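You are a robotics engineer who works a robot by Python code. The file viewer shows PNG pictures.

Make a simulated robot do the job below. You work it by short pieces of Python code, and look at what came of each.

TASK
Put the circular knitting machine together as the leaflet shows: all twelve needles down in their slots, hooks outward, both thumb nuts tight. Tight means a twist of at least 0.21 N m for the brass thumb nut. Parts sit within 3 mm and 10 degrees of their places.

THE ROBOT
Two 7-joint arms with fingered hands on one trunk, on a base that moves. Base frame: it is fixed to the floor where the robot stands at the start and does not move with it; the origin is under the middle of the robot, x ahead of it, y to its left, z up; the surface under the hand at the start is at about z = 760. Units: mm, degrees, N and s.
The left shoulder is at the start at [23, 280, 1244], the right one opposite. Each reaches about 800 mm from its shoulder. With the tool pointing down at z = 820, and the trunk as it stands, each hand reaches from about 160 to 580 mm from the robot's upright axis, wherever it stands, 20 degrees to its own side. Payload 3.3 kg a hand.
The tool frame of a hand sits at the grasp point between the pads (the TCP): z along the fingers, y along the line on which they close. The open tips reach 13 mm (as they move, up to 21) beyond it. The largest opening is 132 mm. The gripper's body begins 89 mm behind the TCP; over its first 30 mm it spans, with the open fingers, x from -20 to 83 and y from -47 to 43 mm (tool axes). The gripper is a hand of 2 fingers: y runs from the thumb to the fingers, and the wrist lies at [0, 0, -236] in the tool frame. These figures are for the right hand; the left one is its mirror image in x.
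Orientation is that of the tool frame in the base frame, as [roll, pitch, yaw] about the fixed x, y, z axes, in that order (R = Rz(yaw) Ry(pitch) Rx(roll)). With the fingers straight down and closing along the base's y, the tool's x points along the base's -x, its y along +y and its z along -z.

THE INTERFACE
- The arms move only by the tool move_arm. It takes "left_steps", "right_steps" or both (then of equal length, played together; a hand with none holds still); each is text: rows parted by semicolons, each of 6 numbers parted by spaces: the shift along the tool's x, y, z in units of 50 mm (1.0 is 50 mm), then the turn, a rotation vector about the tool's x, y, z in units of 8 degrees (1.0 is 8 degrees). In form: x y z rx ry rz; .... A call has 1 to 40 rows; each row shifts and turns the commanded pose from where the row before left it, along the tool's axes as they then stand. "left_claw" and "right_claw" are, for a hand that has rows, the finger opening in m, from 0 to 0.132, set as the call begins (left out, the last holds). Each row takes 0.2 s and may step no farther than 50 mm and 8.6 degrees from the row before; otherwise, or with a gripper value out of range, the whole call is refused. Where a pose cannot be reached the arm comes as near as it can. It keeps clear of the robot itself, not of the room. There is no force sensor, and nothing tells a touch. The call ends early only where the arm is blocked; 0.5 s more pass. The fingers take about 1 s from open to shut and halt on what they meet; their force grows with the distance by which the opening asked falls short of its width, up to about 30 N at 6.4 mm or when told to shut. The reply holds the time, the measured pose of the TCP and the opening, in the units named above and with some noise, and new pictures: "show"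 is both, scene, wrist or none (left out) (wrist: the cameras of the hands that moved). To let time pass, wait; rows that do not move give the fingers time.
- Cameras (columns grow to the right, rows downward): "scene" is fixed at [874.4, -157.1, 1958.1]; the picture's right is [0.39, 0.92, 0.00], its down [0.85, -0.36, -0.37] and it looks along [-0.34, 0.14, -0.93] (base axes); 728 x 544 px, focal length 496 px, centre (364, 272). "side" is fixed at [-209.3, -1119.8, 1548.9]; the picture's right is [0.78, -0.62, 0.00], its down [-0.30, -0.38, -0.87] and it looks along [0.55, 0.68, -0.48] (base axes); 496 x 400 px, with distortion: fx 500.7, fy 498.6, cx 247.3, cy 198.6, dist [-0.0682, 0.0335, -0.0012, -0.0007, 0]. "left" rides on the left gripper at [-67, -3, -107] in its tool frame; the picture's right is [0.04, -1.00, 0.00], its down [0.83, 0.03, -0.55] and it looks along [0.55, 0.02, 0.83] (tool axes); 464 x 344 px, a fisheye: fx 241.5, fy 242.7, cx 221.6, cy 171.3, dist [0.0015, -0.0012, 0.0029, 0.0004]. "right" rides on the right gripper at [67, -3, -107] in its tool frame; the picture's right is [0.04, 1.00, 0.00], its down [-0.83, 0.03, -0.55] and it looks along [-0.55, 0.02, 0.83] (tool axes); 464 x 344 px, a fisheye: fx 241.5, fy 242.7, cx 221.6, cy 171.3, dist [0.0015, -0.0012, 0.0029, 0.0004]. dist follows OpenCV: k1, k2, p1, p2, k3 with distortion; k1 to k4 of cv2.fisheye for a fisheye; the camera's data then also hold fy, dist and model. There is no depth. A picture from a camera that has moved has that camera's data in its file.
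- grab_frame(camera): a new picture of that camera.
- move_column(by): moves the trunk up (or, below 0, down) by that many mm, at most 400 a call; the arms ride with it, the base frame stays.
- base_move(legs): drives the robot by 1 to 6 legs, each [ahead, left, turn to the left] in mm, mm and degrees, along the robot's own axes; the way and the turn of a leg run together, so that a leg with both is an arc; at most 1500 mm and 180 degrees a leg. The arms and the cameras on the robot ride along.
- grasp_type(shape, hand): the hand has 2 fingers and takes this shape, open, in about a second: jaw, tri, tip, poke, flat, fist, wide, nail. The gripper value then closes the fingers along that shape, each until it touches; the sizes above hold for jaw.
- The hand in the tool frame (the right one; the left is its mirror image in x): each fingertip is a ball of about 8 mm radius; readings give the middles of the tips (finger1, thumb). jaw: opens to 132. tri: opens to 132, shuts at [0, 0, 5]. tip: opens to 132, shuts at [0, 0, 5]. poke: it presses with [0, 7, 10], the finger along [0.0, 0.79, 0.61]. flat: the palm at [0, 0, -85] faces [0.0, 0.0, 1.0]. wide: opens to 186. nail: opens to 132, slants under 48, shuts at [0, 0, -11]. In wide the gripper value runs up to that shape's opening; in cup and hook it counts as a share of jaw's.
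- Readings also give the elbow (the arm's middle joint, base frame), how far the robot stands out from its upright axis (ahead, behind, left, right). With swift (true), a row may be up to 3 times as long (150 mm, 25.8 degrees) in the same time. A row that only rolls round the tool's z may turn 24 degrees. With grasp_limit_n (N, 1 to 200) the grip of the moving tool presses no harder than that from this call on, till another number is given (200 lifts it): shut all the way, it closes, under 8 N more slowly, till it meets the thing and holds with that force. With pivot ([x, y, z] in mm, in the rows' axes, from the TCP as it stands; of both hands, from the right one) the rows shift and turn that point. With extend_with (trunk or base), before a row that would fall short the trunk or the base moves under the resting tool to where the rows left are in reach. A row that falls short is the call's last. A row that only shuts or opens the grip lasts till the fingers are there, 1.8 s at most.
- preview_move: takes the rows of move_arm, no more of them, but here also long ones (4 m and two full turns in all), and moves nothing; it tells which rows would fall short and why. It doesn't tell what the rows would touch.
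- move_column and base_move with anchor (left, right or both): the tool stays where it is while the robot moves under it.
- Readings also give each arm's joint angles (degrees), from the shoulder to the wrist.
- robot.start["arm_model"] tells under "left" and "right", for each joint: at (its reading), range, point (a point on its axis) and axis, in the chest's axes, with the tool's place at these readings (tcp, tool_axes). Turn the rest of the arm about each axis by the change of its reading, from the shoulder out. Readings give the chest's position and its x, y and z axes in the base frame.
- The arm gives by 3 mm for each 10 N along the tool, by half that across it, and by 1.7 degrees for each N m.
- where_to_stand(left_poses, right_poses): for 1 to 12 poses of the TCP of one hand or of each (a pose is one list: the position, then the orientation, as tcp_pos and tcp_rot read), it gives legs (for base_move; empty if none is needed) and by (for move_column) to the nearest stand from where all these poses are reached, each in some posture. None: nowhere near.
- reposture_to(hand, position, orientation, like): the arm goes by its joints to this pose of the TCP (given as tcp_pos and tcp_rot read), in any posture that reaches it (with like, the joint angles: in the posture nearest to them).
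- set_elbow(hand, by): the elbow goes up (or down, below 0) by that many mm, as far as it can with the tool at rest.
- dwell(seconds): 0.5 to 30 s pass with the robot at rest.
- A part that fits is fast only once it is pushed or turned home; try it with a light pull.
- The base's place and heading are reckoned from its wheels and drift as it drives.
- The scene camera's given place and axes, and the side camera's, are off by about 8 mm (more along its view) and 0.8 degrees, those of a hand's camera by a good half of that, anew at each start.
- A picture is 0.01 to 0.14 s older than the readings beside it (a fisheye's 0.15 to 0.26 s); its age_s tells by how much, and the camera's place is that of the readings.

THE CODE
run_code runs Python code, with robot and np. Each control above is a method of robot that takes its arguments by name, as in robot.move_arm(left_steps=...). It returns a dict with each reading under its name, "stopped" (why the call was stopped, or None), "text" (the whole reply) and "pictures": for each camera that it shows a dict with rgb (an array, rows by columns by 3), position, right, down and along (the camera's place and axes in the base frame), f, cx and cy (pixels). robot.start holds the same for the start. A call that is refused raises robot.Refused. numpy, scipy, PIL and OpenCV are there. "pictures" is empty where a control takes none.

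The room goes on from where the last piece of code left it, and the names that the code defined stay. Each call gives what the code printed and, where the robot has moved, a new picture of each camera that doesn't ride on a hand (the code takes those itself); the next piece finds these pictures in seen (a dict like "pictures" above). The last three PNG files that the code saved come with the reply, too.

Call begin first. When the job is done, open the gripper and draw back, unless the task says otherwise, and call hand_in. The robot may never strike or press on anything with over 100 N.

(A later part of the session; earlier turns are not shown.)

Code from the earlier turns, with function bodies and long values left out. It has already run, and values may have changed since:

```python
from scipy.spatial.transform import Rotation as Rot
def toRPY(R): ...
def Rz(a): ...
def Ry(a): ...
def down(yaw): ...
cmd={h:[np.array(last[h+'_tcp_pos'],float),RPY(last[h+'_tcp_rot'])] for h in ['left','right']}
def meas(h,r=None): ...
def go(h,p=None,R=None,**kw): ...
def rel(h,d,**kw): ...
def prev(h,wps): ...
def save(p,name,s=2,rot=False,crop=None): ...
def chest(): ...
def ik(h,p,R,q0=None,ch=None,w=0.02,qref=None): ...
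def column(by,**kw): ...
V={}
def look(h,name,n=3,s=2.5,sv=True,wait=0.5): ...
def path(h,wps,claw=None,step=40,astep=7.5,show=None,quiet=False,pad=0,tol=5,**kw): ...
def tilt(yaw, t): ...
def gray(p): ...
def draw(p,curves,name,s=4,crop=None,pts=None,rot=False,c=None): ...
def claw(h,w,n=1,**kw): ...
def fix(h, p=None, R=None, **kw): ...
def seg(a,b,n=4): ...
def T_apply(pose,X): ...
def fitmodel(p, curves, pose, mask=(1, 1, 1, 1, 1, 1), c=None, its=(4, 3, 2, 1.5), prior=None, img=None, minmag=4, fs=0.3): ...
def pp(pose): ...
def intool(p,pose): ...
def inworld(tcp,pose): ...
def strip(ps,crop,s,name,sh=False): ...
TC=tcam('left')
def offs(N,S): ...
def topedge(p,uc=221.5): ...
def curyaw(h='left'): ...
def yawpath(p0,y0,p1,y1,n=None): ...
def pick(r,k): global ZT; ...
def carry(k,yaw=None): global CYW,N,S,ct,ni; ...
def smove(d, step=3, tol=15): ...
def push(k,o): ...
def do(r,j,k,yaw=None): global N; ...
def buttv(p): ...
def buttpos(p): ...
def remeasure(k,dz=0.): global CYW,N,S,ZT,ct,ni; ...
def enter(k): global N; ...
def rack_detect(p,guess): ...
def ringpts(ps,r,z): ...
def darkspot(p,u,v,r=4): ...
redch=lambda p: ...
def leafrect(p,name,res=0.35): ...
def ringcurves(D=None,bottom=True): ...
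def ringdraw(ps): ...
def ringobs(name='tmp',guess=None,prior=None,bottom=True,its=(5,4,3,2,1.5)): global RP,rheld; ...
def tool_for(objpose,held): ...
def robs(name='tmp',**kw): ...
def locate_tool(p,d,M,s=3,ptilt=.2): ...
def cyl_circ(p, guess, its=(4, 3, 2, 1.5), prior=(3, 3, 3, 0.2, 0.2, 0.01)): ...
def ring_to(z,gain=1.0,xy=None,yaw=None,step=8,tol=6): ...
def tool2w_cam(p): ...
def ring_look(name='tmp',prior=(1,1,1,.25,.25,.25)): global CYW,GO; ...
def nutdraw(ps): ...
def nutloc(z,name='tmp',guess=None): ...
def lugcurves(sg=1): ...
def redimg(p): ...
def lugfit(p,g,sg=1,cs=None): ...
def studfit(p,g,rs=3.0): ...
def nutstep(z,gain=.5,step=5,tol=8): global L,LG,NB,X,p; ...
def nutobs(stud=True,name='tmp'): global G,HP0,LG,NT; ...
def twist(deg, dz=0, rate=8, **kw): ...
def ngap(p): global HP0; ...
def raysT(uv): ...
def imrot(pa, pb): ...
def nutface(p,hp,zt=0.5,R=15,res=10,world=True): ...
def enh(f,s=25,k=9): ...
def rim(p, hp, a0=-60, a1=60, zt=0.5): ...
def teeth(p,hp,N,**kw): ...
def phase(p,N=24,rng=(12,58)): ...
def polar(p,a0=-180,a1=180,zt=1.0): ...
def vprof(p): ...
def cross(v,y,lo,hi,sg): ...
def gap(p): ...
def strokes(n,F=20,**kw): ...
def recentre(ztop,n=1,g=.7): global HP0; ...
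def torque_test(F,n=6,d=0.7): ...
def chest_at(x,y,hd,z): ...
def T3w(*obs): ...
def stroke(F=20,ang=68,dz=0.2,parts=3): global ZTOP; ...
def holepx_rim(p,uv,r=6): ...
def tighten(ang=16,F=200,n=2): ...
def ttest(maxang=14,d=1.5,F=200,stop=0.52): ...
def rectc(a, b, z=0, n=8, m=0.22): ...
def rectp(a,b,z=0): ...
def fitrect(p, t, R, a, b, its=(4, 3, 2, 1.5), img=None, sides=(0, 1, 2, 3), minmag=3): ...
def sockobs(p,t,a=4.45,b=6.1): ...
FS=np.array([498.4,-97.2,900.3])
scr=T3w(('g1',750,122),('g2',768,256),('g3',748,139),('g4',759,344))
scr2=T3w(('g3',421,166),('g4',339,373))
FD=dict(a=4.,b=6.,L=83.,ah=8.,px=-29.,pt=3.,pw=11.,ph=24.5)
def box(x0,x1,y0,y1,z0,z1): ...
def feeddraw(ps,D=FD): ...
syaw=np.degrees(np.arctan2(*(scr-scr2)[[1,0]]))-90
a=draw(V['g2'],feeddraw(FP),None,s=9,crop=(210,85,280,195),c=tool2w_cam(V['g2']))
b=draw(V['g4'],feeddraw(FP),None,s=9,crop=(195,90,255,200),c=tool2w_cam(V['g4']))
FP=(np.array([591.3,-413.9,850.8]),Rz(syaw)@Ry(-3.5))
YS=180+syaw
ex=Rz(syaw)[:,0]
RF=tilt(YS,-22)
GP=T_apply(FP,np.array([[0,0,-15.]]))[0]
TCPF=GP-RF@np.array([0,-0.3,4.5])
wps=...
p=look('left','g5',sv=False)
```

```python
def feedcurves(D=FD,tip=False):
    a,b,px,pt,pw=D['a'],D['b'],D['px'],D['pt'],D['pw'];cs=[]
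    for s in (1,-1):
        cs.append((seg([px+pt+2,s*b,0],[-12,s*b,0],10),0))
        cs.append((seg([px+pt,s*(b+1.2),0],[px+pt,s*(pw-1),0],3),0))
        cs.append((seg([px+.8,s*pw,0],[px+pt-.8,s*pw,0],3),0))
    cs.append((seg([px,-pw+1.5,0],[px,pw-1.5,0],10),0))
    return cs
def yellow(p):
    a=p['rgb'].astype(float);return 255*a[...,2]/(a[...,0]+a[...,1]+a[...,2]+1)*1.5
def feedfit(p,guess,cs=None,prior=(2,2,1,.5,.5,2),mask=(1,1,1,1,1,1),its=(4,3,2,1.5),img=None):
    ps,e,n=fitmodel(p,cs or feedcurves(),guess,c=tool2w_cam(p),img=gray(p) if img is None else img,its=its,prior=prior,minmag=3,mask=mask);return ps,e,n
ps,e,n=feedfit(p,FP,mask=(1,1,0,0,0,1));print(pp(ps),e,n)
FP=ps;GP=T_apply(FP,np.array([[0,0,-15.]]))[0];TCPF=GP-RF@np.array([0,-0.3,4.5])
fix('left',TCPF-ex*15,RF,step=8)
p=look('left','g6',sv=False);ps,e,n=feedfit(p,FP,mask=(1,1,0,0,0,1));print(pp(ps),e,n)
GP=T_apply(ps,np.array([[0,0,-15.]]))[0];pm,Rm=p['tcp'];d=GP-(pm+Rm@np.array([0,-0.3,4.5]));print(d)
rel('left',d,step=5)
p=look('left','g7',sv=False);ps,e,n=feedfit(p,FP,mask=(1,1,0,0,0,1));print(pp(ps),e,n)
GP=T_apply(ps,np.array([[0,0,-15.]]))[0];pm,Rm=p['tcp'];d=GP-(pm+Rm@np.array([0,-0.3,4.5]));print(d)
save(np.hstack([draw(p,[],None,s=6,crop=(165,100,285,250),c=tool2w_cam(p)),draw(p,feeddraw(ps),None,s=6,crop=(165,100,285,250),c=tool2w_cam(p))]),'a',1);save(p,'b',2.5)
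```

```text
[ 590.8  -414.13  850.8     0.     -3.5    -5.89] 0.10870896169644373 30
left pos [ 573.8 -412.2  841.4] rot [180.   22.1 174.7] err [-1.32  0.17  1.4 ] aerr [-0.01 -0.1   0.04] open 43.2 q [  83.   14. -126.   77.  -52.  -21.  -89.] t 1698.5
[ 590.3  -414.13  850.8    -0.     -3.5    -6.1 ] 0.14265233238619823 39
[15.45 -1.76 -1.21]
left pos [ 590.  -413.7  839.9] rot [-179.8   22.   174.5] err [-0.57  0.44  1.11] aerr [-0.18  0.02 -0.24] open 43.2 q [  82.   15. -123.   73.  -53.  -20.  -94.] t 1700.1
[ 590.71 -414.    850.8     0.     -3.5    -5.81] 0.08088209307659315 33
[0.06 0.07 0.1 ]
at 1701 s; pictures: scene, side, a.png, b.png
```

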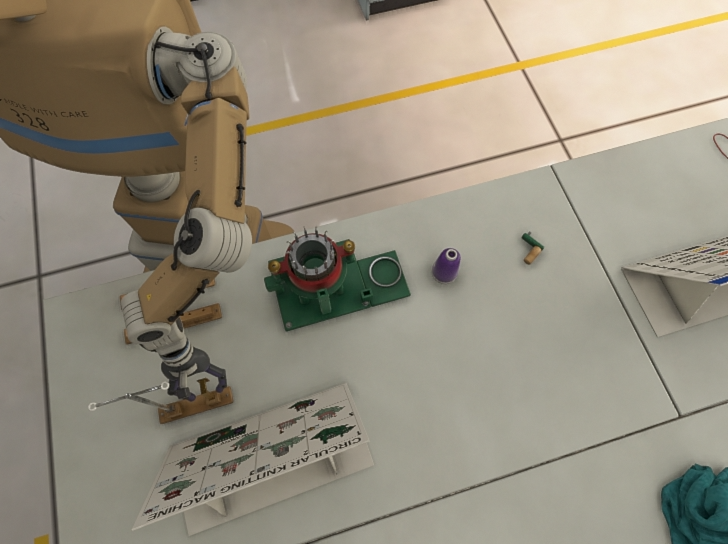

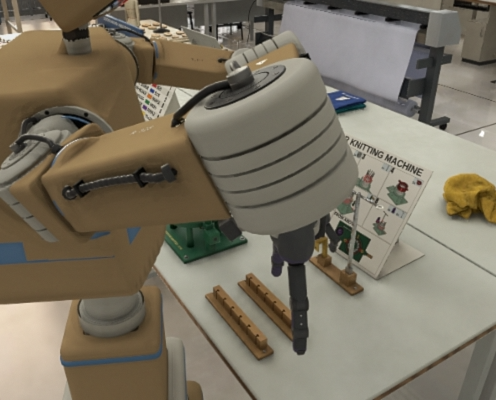

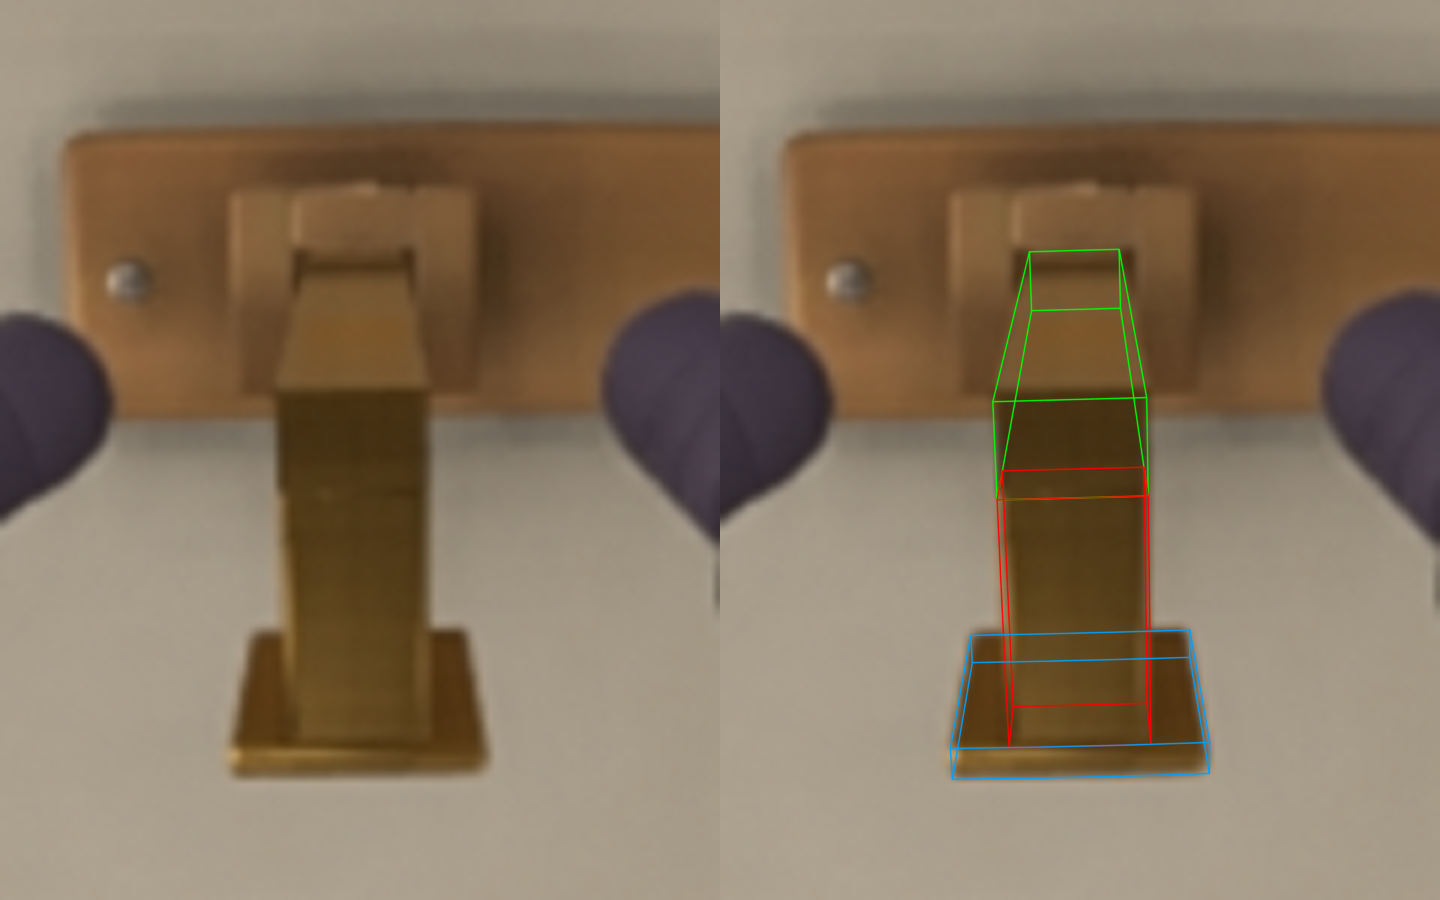

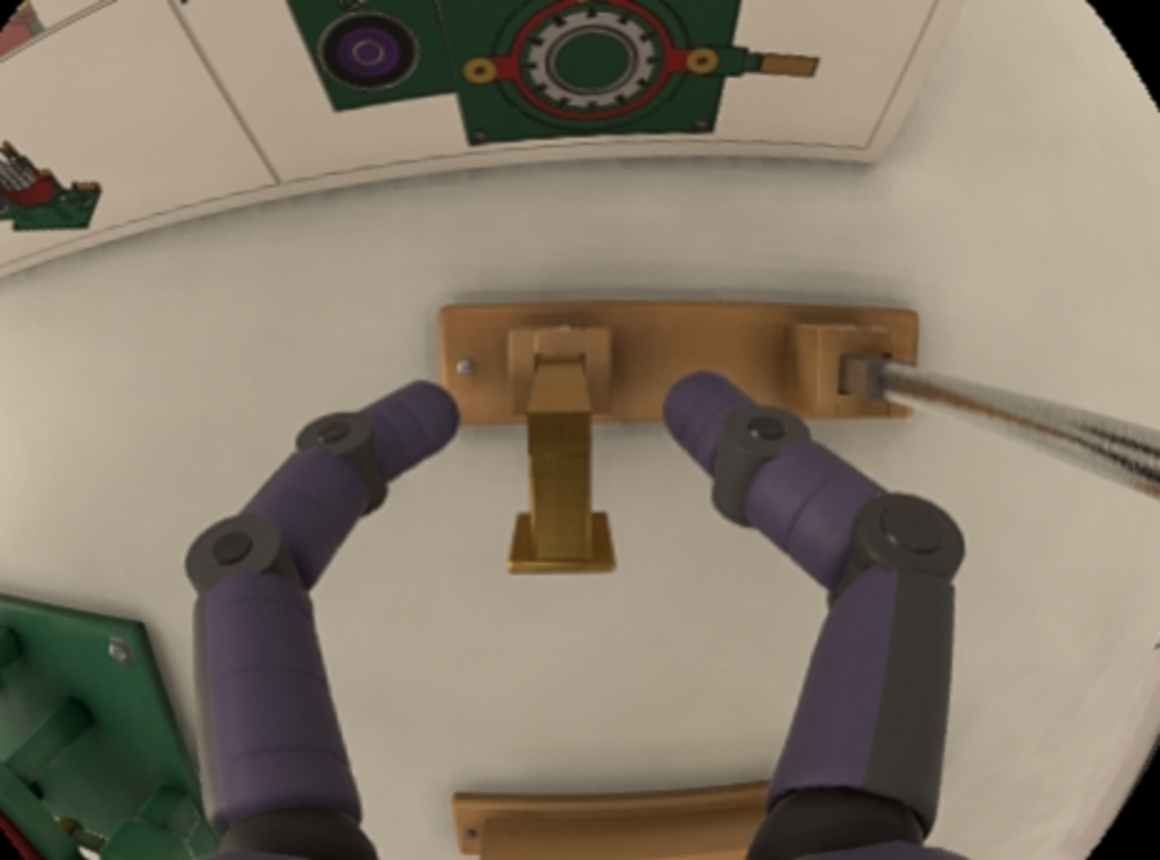

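```python
FD.update(px=-29.6,b=5.9);FP=(ps[0]+ps[1]@[0.6,0,0],ps[1])
rel('left',ex*0.4,quiet=True)
claw('left',18,2)
claw('left',0,1,grasp_limit_n=6)
p1=look('left','tmp',sv=False,n=2)
claw('left',0,2,grasp_limit_n=200)
p2=look('left','tmp',sv=False,n=2)
up=FP[1][:,2]*.5+np.array([0,0,.5])
rel('left',up*12,step=3,tol=8)
p3=look('left','tmp',sv=False,n=2)
strip([p1,p2,p3],(180,110,270,250),5,'a')
```

```text
open 19.3 [[0.0, 18.4, 4.6], [0.0, -17.9, 4.3]]  
open 7.9 [[0.0, 12.1, 4.4], [0.9, -11.4, 5.4]]  
open 7.3 [[0.0, 11.5, 4.7], [-0.7, -9.3, 3.6]]  
left pos [ 589.5 -414.4  852.3] rot [-179.9   22.1  174.6] err [-1.11 -0.26  1.52] aerr [-0.1  -0.09 -0.1 ] open 7.3 q [  84.   16. -122.   76.  -54.  -20.  -93.] t 1706.4
at 1707 s; pictures: scene, side, a.png
```

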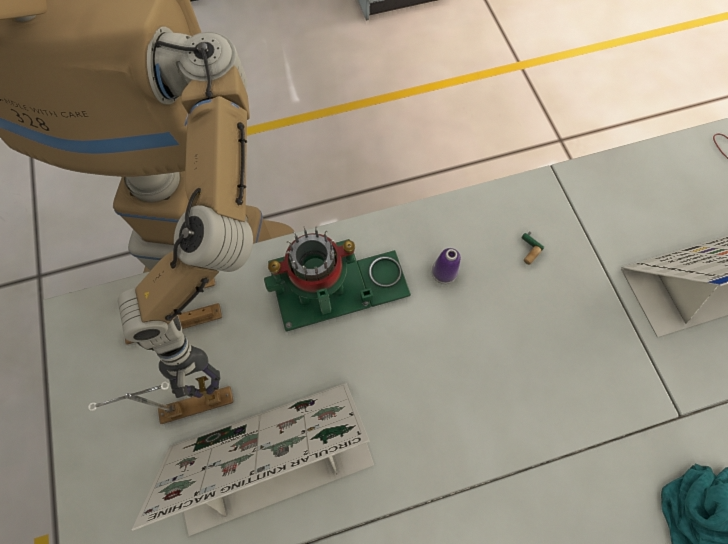

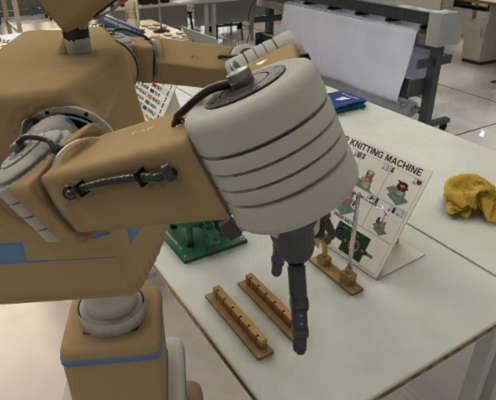

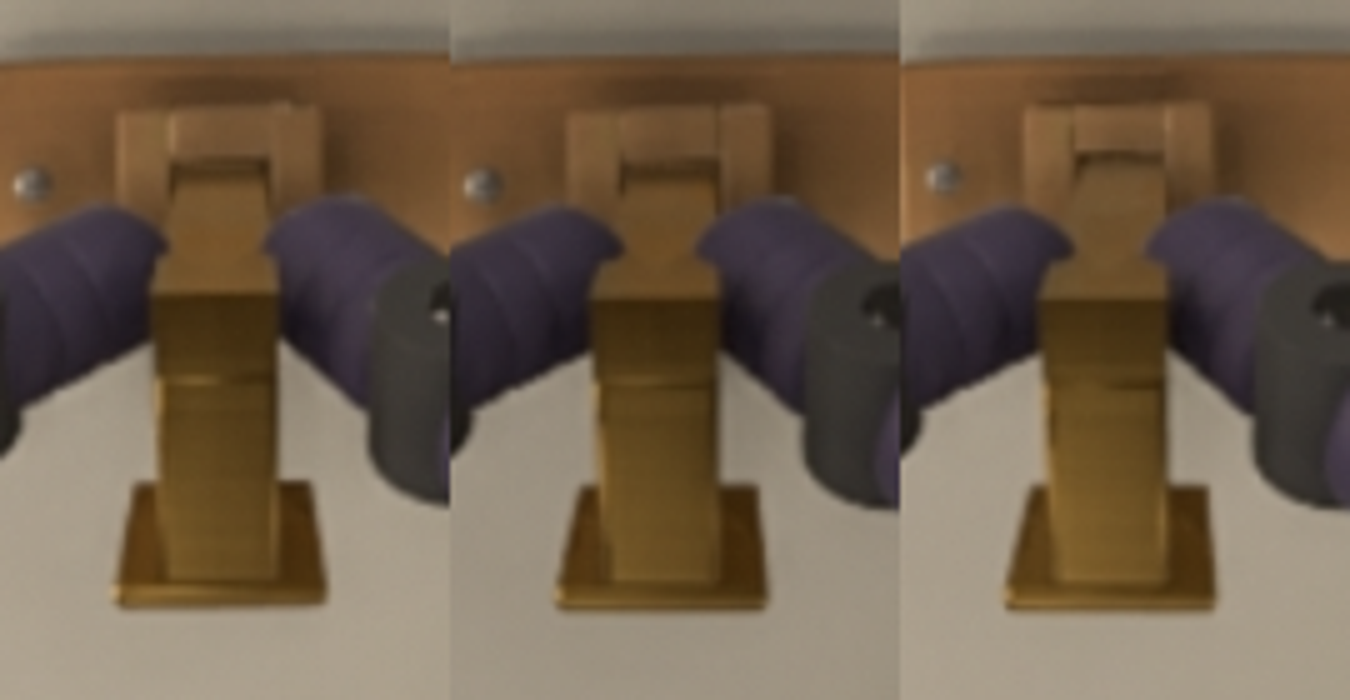

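```python
rel('left',up*16,step=4,tol=8)
p4=look('left','tmp',sv=False,n=2)
rel('left',-ex*2.5+[0,2.5,0],step=2,tol=8)
p5=look('left','tmp',sv=False,n=2)
strip([p3,p4,p5],(180,110,270,250),5,'a')
```

```text
left pos [ 589.  -413.   867.7] rot [-179.9   22.1  174.7] err [-1.12  1.09  0.93] aerr [-0.1  -0.09  0.  ] open 7.3 q [  86.   16. -121.   79.  -57.  -20.  -91.] t 1708.0
left pos [ 586.6 -410.3  868.6] rot [-180.    22.   174.5] err [-1.03  1.06  1.83] aerr [-0.    0.   -0.16] open 7.3 q [  86.   17. -121.   80.  -57.  -21.  -91.] t 1709.2
at 1710 s; pictures: scene, side, a.png
```

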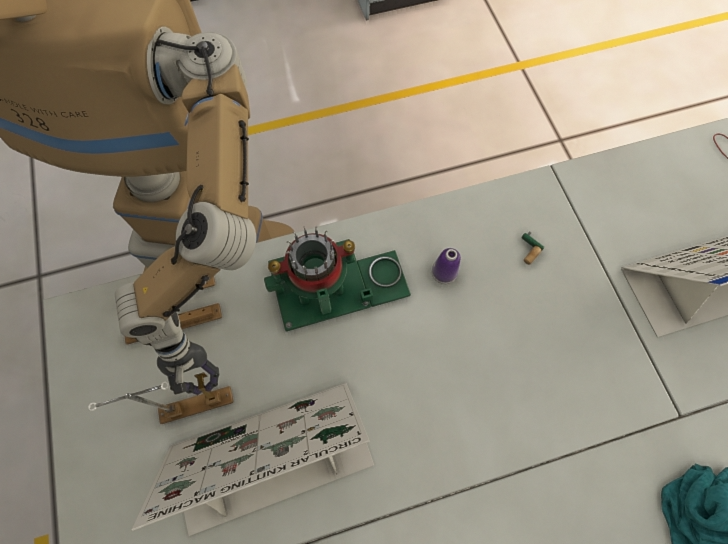

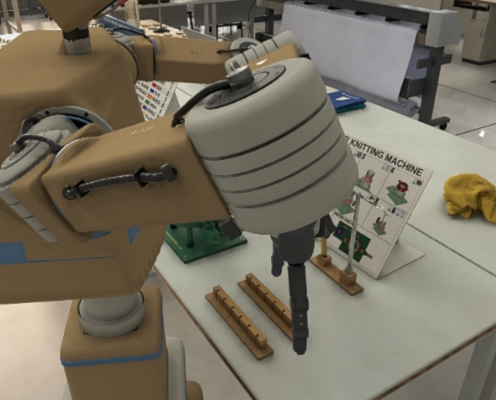

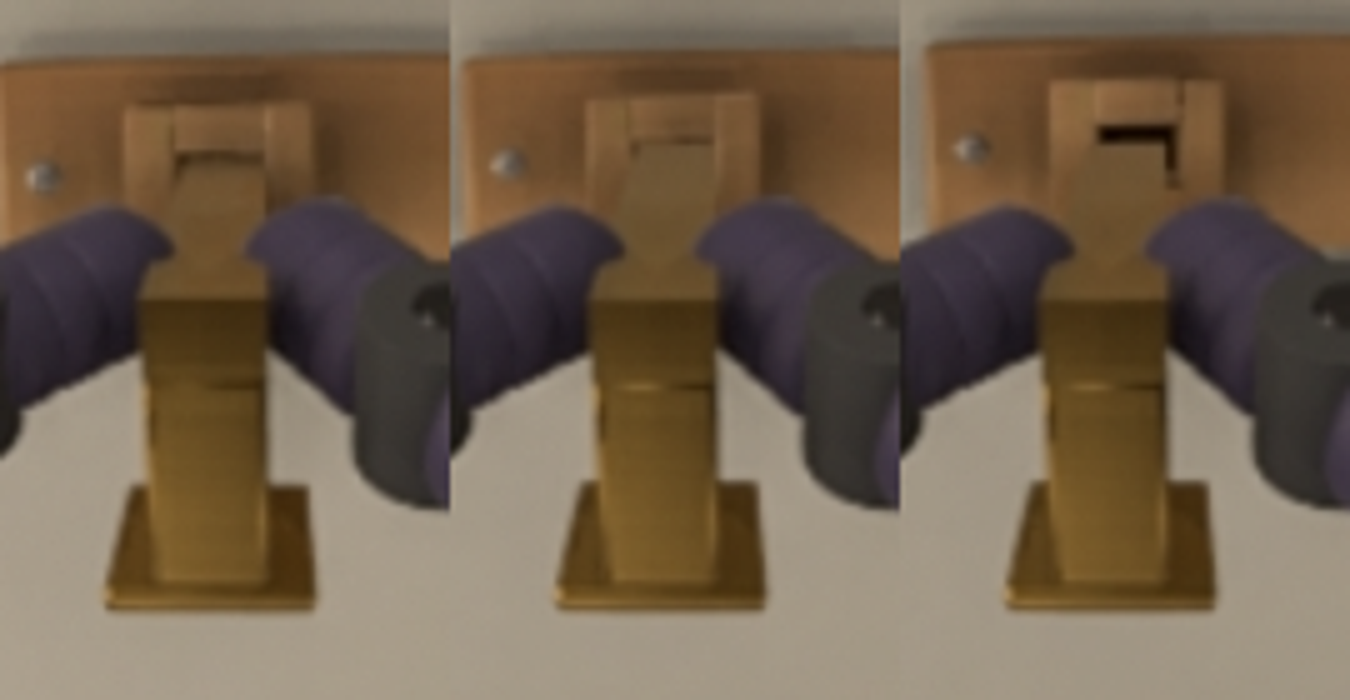

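```python
rel('left',[-35,60,0],step=12)
rel('left',[-10,50,60],step=20)
p=look('left','g8',sv=False,n=4)
fheld=intool(V['g7'],FP)
def feedcurves2(D=FD):
    a,b,px,pt,pw,L,ph=D['a'],D['b'],D['px'],D['pt'],D['pw'],D['L'],D['ph'];cs=[]
    for s in (1,-1):
        cs.append((seg([-17,s*b,0],[-9,s*b,0],6),0))
        cs.append((seg([px+pt,s*pw,-4],[px+pt,s*pw,-ph+3],8),0))
        cs.append((seg([px+pt,s*(b+2.2),-ph],[px+pt,s*(pw-1),-ph],3),0))
        cs.append((seg([a,s*b,-L+6],[a,s*b,-45],10),0))
    cs.append((seg([px,-pw+1.5,0],[px,pw-1.5,0],10),0))
    cs.append((seg([a,-b+1.5,0],[a,b-1.5,0],8),0))
    cs.append((seg([a,-b+1.5,-L],[a,b-1.5,-L],8),0))
    return cs
def fobs(p,guess,prior=(2,2,2,2,2,2),its=(4,3,2,1.5)):
    return fitmodel(p,feedcurves2(),guess,c=TC,its=its,prior=prior,minmag=3)
fh,e,n=fobs(p,fheld);print(pp(inworld(p['tcp'],fh)),e,n,fh[0],fheld[0],np.degrees(Rot.from_matrix(fheld[1].T@fh[1]).as_rotvec()))
save(np.hstack([draw(p,[],None,s=7,crop=(175,120,270,245),c=TC),draw(p,feeddraw(fh),None,s=7,crop=(175,120,270,245),c=TC)]),'a',1)
```

```text
left pos [ 552.  -351.1  868.2] rot [-179.9   22.1  174.7] err [-0.63  0.26  1.43] aerr [-0.1  -0.09  0.  ] open 7.4 q [  87.   27. -123.   99.  -59.  -30.  -84.] t 1711.5
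left pos [ 541.9 -300.9  928.7] rot [-179.8   22.1  174.7] err [-0.73  0.46  1.93] aerr [-0.19 -0.08 -0.04] open 7.4 q [  95.   38. -122.  116.  -66.  -31.  -79.] t 1712.7
[ 541.02 -300.    939.12   -1.28   -6.46   -6.49] 0.15674054951714717 80 [ -3.59   0.81 -10.87] [-5.44 -0.24 -9.59] [-1.34 -2.95 -0.81]
at 1713 s; pictures: scene, side, a.png
```

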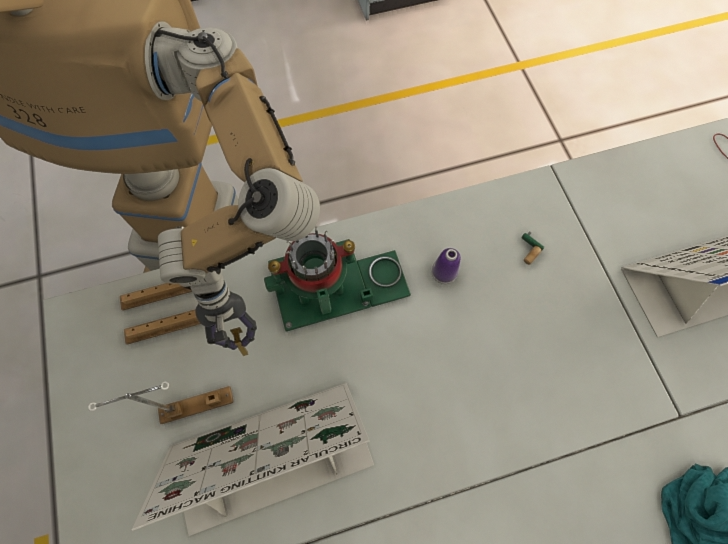

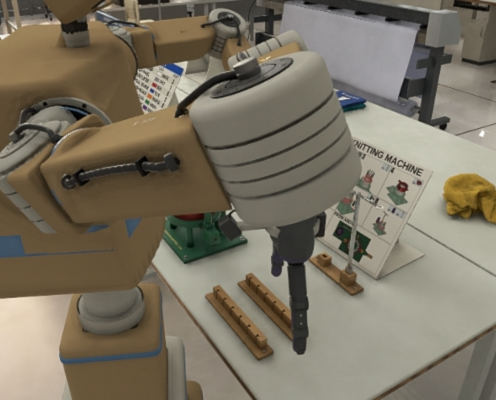

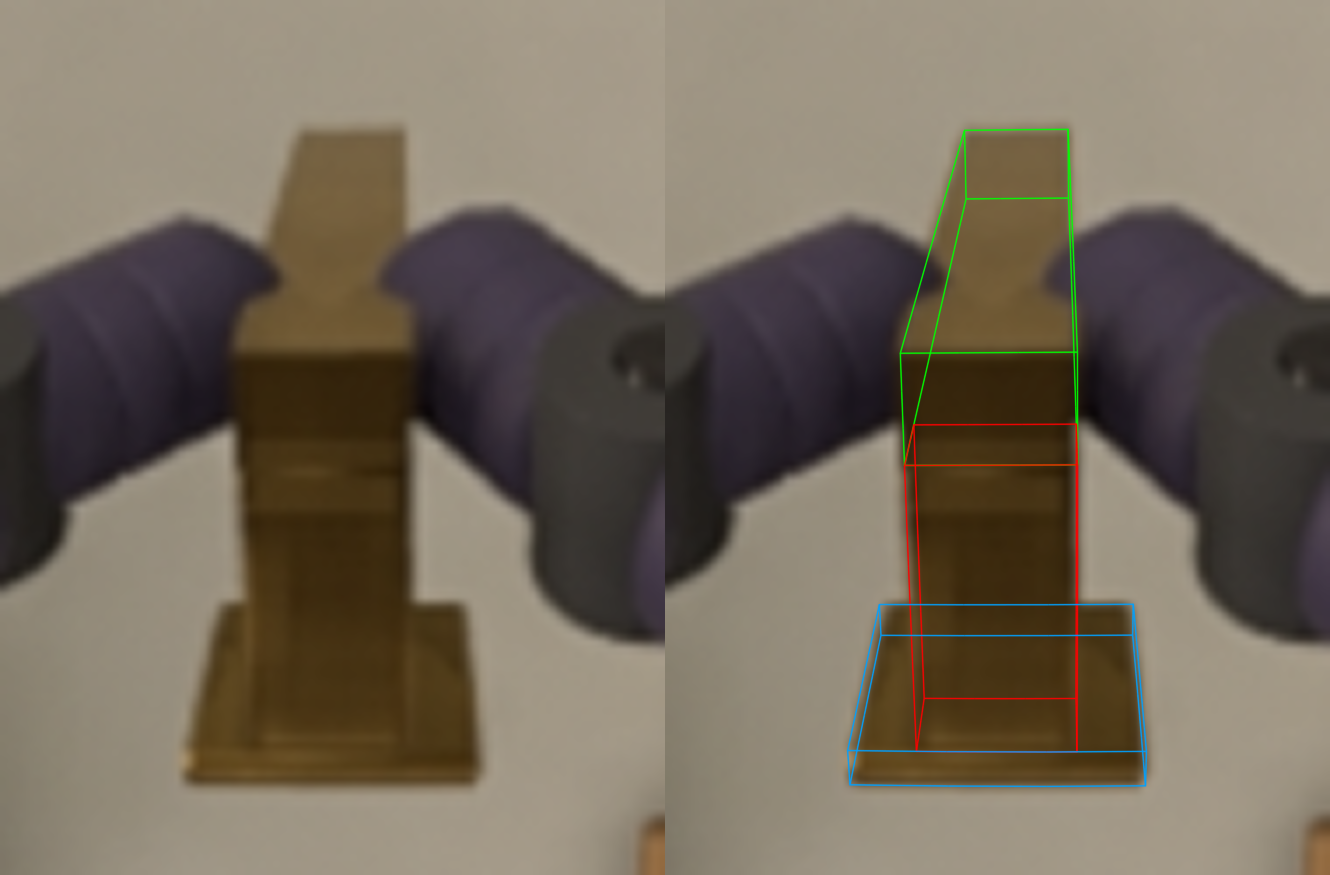

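```python
RM=Rz(-6.45)
def feed_goal(h,dx=0,dy=0): return (FS+RM@[dx,dy,h+FD['L']],RM)
for h in (25,-24):
    pt,Rt=tool_for(feed_goal(h),fh);print(pt,toRPY(Rt))
    for dz in (0,50): 
        c0,A0=chest();print('  ',dz,ik('left',pt,Rt,ch=(c0+[0,0,dz],A0),q0=[110,70,-125,120,-70,-20,-100]))
```

```text
[497.83 -97.7  996.85] [178.63  15.66 174.33]
   0 (array([  69.32,   89.18,  -74.36,  138.17,  -83.43,  -19.58, -107.04]), np.float64(0.011096132584275116))
   50 (array([  57.29,   87.58,  -76.85,  132.28,  -70.64,  -29.14, -114.39]), np.float64(0.005156620888058081))
[497.83 -97.7  947.85] [178.63  15.66 174.33]
   0 (array([  57.57,   87.63,  -76.86,  132.42,  -70.91,  -28.98, -114.22]), np.float64(0.005257206073341332))
   50 (array([  42.34,   84.41,  -73.58,  125.24,  -57.88,  -35.15, -123.37]), np.float64(0.0014953176774472035))
at 1713 s; pictures: none, as the robot has not moved
```

```python
column(50)
pt,Rt=tool_for(feed_goal(25,dx=12),fh)
wps=[(np.array([545,-200,1000.]),Rt),(pt+[10,0,0],Rt),(pt,Rt)]
r=prev('left',wps)
path('left',wps,step=20)
p=look('left','g9',sv=False,n=3)
fh,e,n=fobs(p,fh,prior=(1,1,.5,1,1,1),its=(3,2,1.5));print(pp(inworld(p['tcp'],fh)),e,n)
c=tool2w_cam(p)
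draw(p,feeddraw(inworld(p['tcp'],fh))+[FS+rectp(4.45,6.3)@RM.T,FS+rectp(9.5,11.6)@RM.T],'a',s=7,crop=(145,100,305,245),c=c)
```

```text
None [44.4, -374.7, 1365.3] [[0.8635, -0.5044, -0.0057], [0.5044, 0.8635, -0.0001], [0.005, -0.0028, 1.0]] [-644.0, 117.0]
left pos [ 543.2 -299.4  977.3] rot [-179.9   21.9  174.6] err [0. 0. 0.] aerr [0. 0. 0.] open 7.4 q [ 78.  43. -98. 113. -80. -37. -84.] t 1714.4
right pos [ 147.7 -748.1 1154.7] rot [180.   -0.3 149.8] err [0. 0. 0.] aerr [0. 0. 0.] open 131.8 q [119.  46. -99. 136. -83.  22.  90.] t 1714.4
every row is in reach
left fingertips at the last pose, as now bent (base frame): [[511.0, -90.0, 992.0], [508.0, -111.0, 993.0]]
left pos [ 508.5 -100.4  997. ] rot [178.6  15.9 174.5] err [-1.25 -1.35  0.15] aerr [ 0.01 -0.24  0.18] open 7.5 q [  89.   87. -108.  131.  -69.  -28. -115.] t 1717.4
[ 508.01  -98.76 1006.7    -0.19   -1.7    -6.  ] 0.1105706988114573 75
at 1718 s; pictures: scene, side, a.png
```

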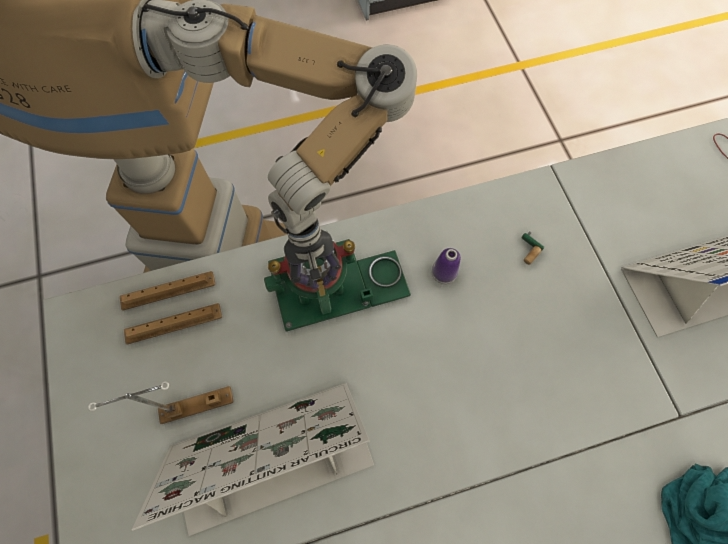

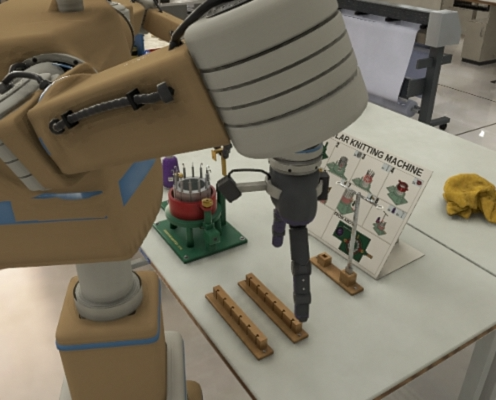

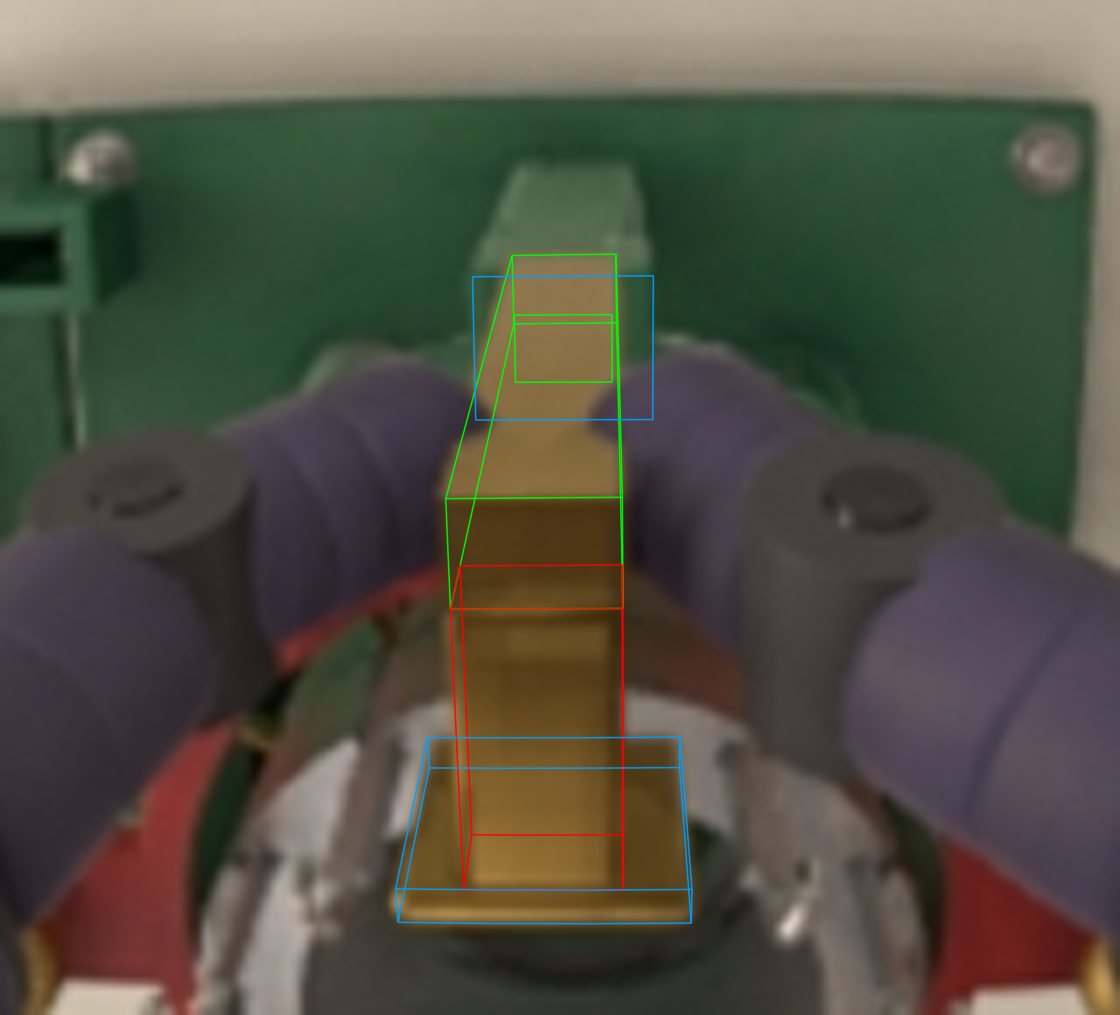

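```python
def sockcurves(hvis=True):
    cs=[(seg([4.45,-4.6,0],[4.45,4.6,0],10),0)] if hvis else []
    for s in (1,-1): cs.append((seg([9,s*11.6,0],[0,s*11.6,0],8),0))
    return cs
def feed_look(name='tmp',hvis=True,wait=0.5):
    global fh,FW,SK
    p=look('left',name,sv=False,n=2,wait=wait)
    fh,e,n=fobs(p,fh,prior=(1,1,.3,1,1,1),its=(3,2,1.5));FW=inworld(p['tcp'],fh)
    SK,e2,n2=fitmodel(p,sockcurves(hvis),(FS,RM),mask=(1 if hvis else 0,1,0,0,0,0),c=tool2w_cam(p),its=(2.5,2,1.5),minmag=2.5)
    foot=T_apply(FW,np.array([[0,0,-FD['L']]]))[0];o=RM.T@(foot-SK[0])
    print('foot-socket',o.round(2),'tilt',np.degrees(Rot.from_matrix(RM.T@FW[1]).as_rotvec()).round(2),'fit',round(e,2),n,'| sock',SK[0].round(2),round(e2,2),n2,'lag',(meas('left')[0]-cmd['left'][0]).round(1))
    p['sk']=SK;p['fw']=FW;return p
def feed_to(h,dx=0,gain=1.,rg=1.,step=6,tol=8,pre=0.):
    foot=T_apply(FW,np.array([[0,0,-FD['L']]]))[0];goal=SK[0]+RM@[dx,0,h]
    dR=Rot.from_rotvec(Rot.from_matrix(RM@Ry(pre)@FW[1].T).as_rotvec()*rg).as_matrix()
    d=goal-foot;d[:2]*=gain;pm,Rm=meas('left');pc,Rc=cmd['left']
    go('left',pc+d+dR@(pm-foot)-(pm-foot),dR@Rc,step=step,quiet=True,tol=tol)
def feed_show(p,name='a'):
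    c=tool2w_cam(p);cr=(185,105,265,185)
    return np.vstack([draw(p,[],None,s=6,crop=cr,c=c),draw(p,feeddraw(p['fw'])[:12]+[p['sk'][0]+rectp(4.45,6.3)@RM.T,p['sk'][0]+rectp(9.5,11.6)@RM.T],None,s=6,crop=cr,c=c)])
FW=inworld(p['tcp'],fh);SK=(FS,RM)
feed_to(24,dx=-3);pa=feed_look()
save(feed_show(pa),'a',1.4)
```

```text
foot-socket [-3.36 -2.24 24.73] tilt [-0.24  0.02  0.18] fit 0.1 72 | sock [499.35 -97.83 900.3 ] 0.1 26 lag [-1.5 -2.8 -0.7]
at 1720 s; pictures: scene, side, a.png
```

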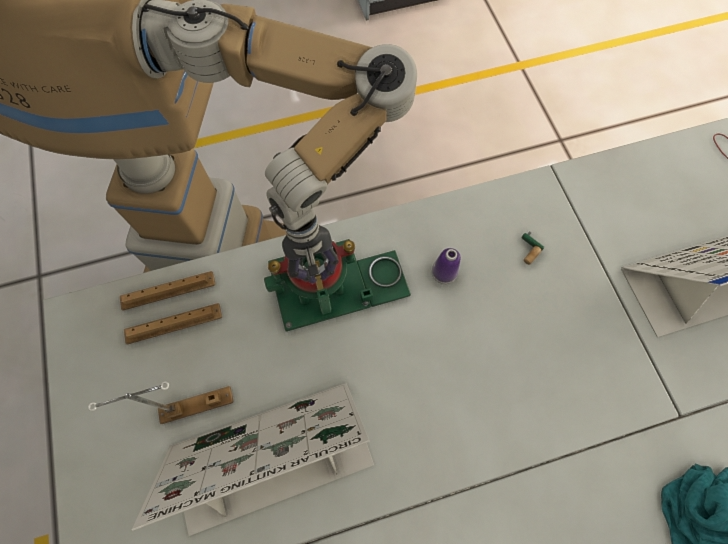

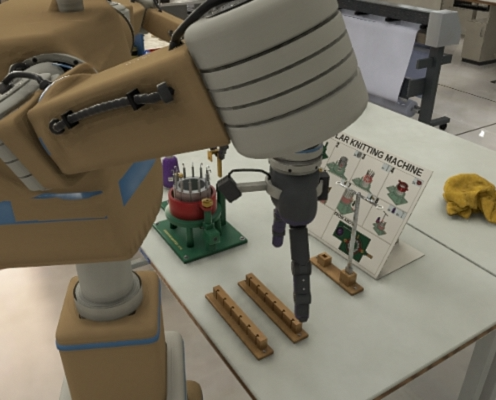

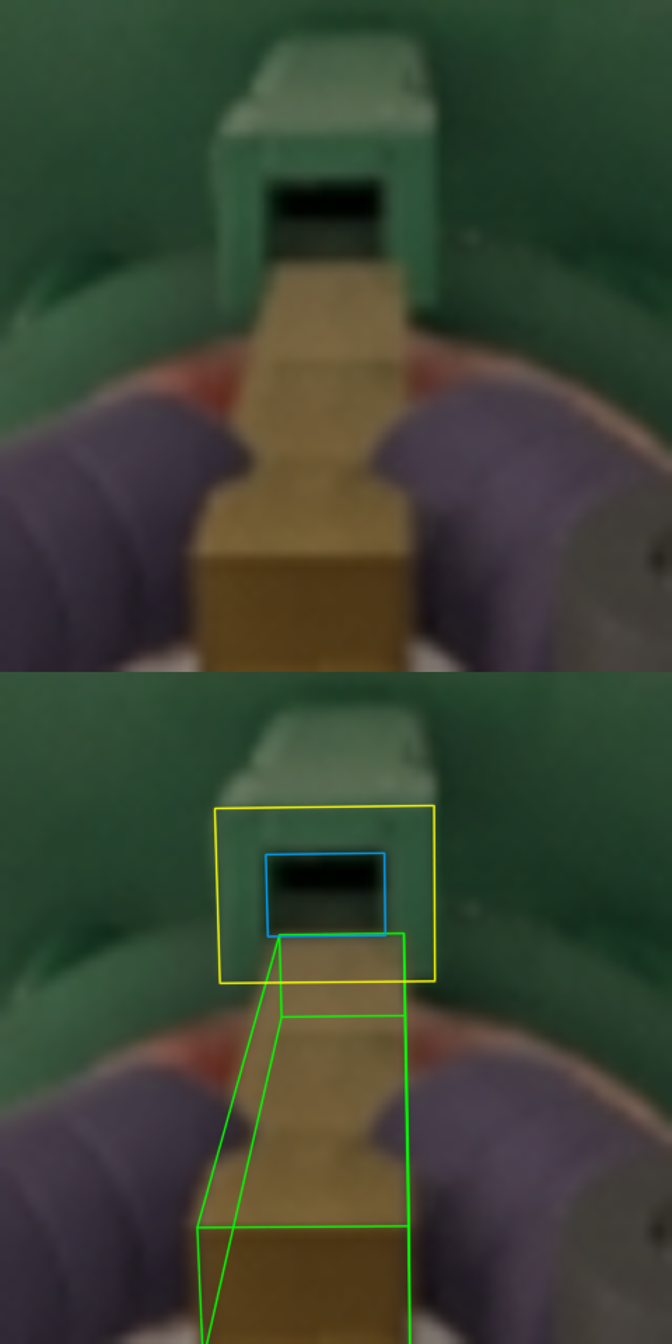

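```python
FS=SK[0].copy();ims=[]
for h,g in ((16,.9),(11,.6),(6,.6)):
    feed_to(h,gain=g,rg=.6);pa=feed_look();ims.append(feed_show(pa))
save(np.hstack(ims),'a',1)
```

```text
foot-socket [-0.05 -0.08 15.55] tilt [-0.27 -0.36  0.12] fit 0.11 75 | sock [498.3  -96.22 900.3 ] 0.05 26 lag [-2.8 -0.8 -1.2]
foot-socket [-0.08 -0.94 11.73] tilt [-0.33  0.01 -0.26] fit 0.2 77 | sock [498.9  -96.21 900.3 ] 0.19 25 lag [-2.  -1.3 -0.3]
foot-socket [-0.56 -0.41  6.64] tilt [ 0.45  0.24 -0.32] fit 0.1 77 | sock [498.62 -96.55 900.3 ] 0.19 26 lag [-2.6 -2.4  0.3]
at 1723 s; pictures: scene, side, a.png
```

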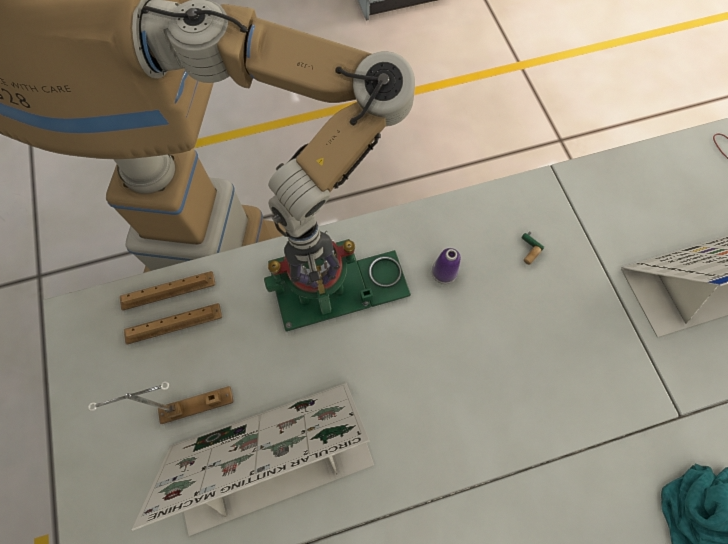

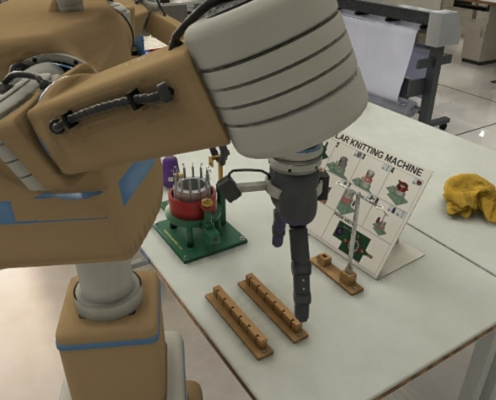

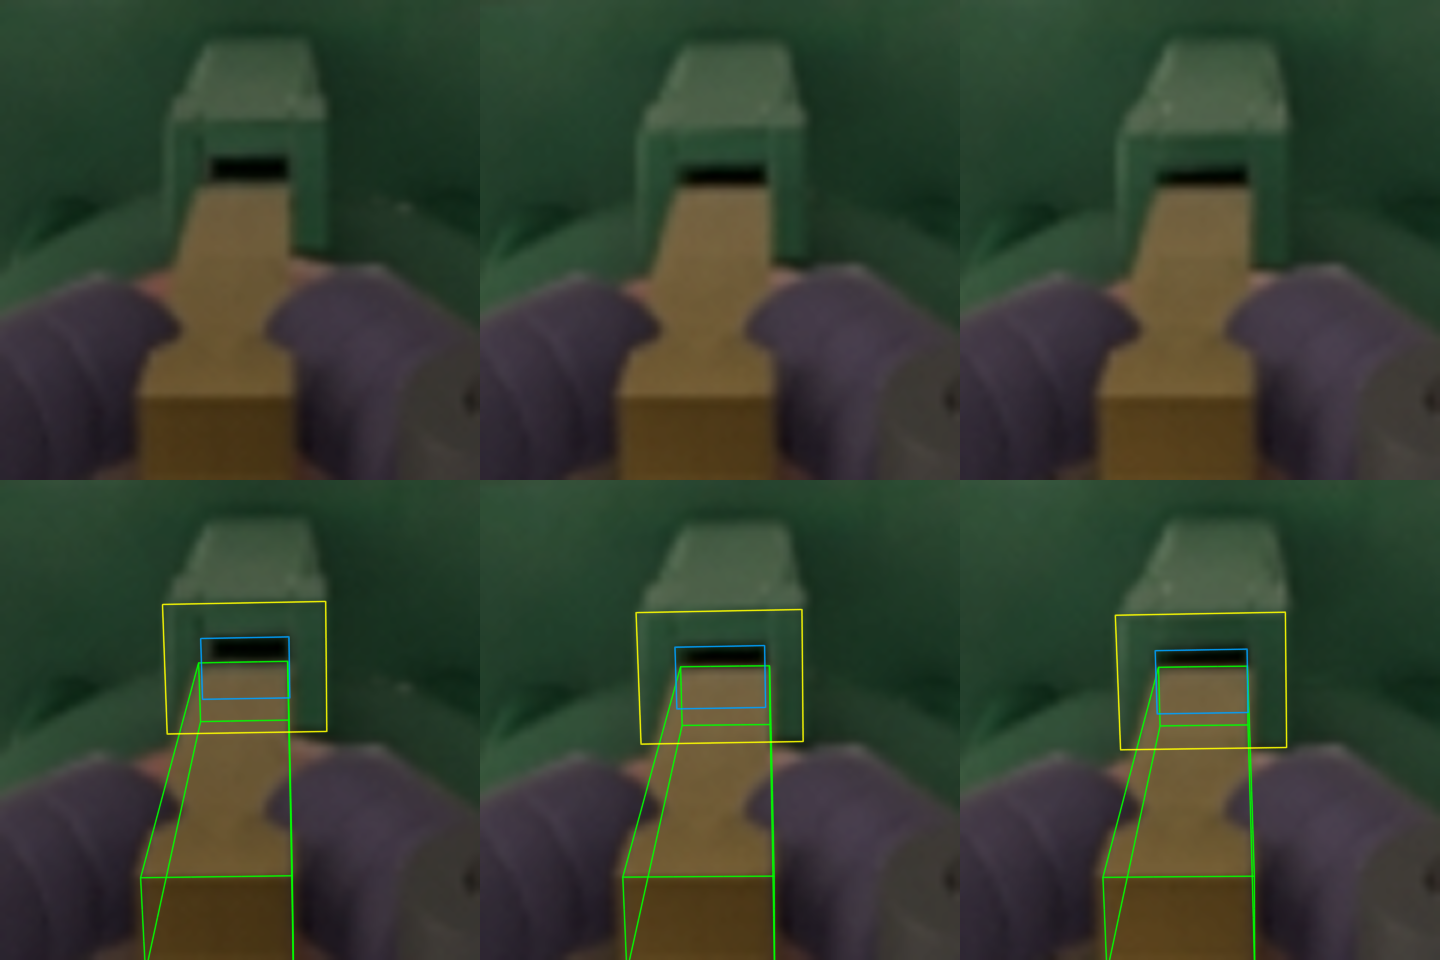

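```python
def sockcurves(hvis=True):
    cs=[(seg([9.55,-9,0],[9.55,9,0],12),0)]
    for s in (1,-1): cs.append((seg([8.5,s*11.6,0],[-4,s*11.6,0],10),0))
    return cs
SK2,e2,n2=fitmodel(pa,sockcurves(),(FS,RM),mask=(1,1,0,0,0,0),c=tool2w_cam(pa),its=(2.5,2,1.5),minmag=2.5);print(SK2[0],SK[0],e2,n2)
ims=[]
for h,g in ((3,.7),(0.5,.5),(-2.5,.4)):
    feed_to(h,gain=g,rg=.4,step=2);pa=feed_look();ims.append(feed_show(pa))
save(np.hstack(ims),'a',1)
```

```text
[498.58 -96.54 900.3 ] [498.62 -96.55 900.3 ] 0.09620989318618728 31
foot-socket [0.12 0.83 2.08] tilt [ 0.51  0.1  -0.05] fit 0.12 78 | sock [499.16 -96.56 900.3 ] 0.22 29 lag [-1.7 -1.7 -0.6]
foot-socket [ 0.53 -1.19  1.07] tilt [-0.36  0.22  0.11] fit 0.11 78 | sock [498.29 -97.04 900.3 ] 0.11 22 lag [-2. -3. -0.]
foot-socket [-0.22  0.42 -2.04] tilt [0.01 0.36 0.22] fit 0.2 77 | sock [499.21 -96.51 900.3 ] 0.08 24 lag [-1.2 -1.7  0.5]
at 1727 s; pictures: scene, side, a.png
```

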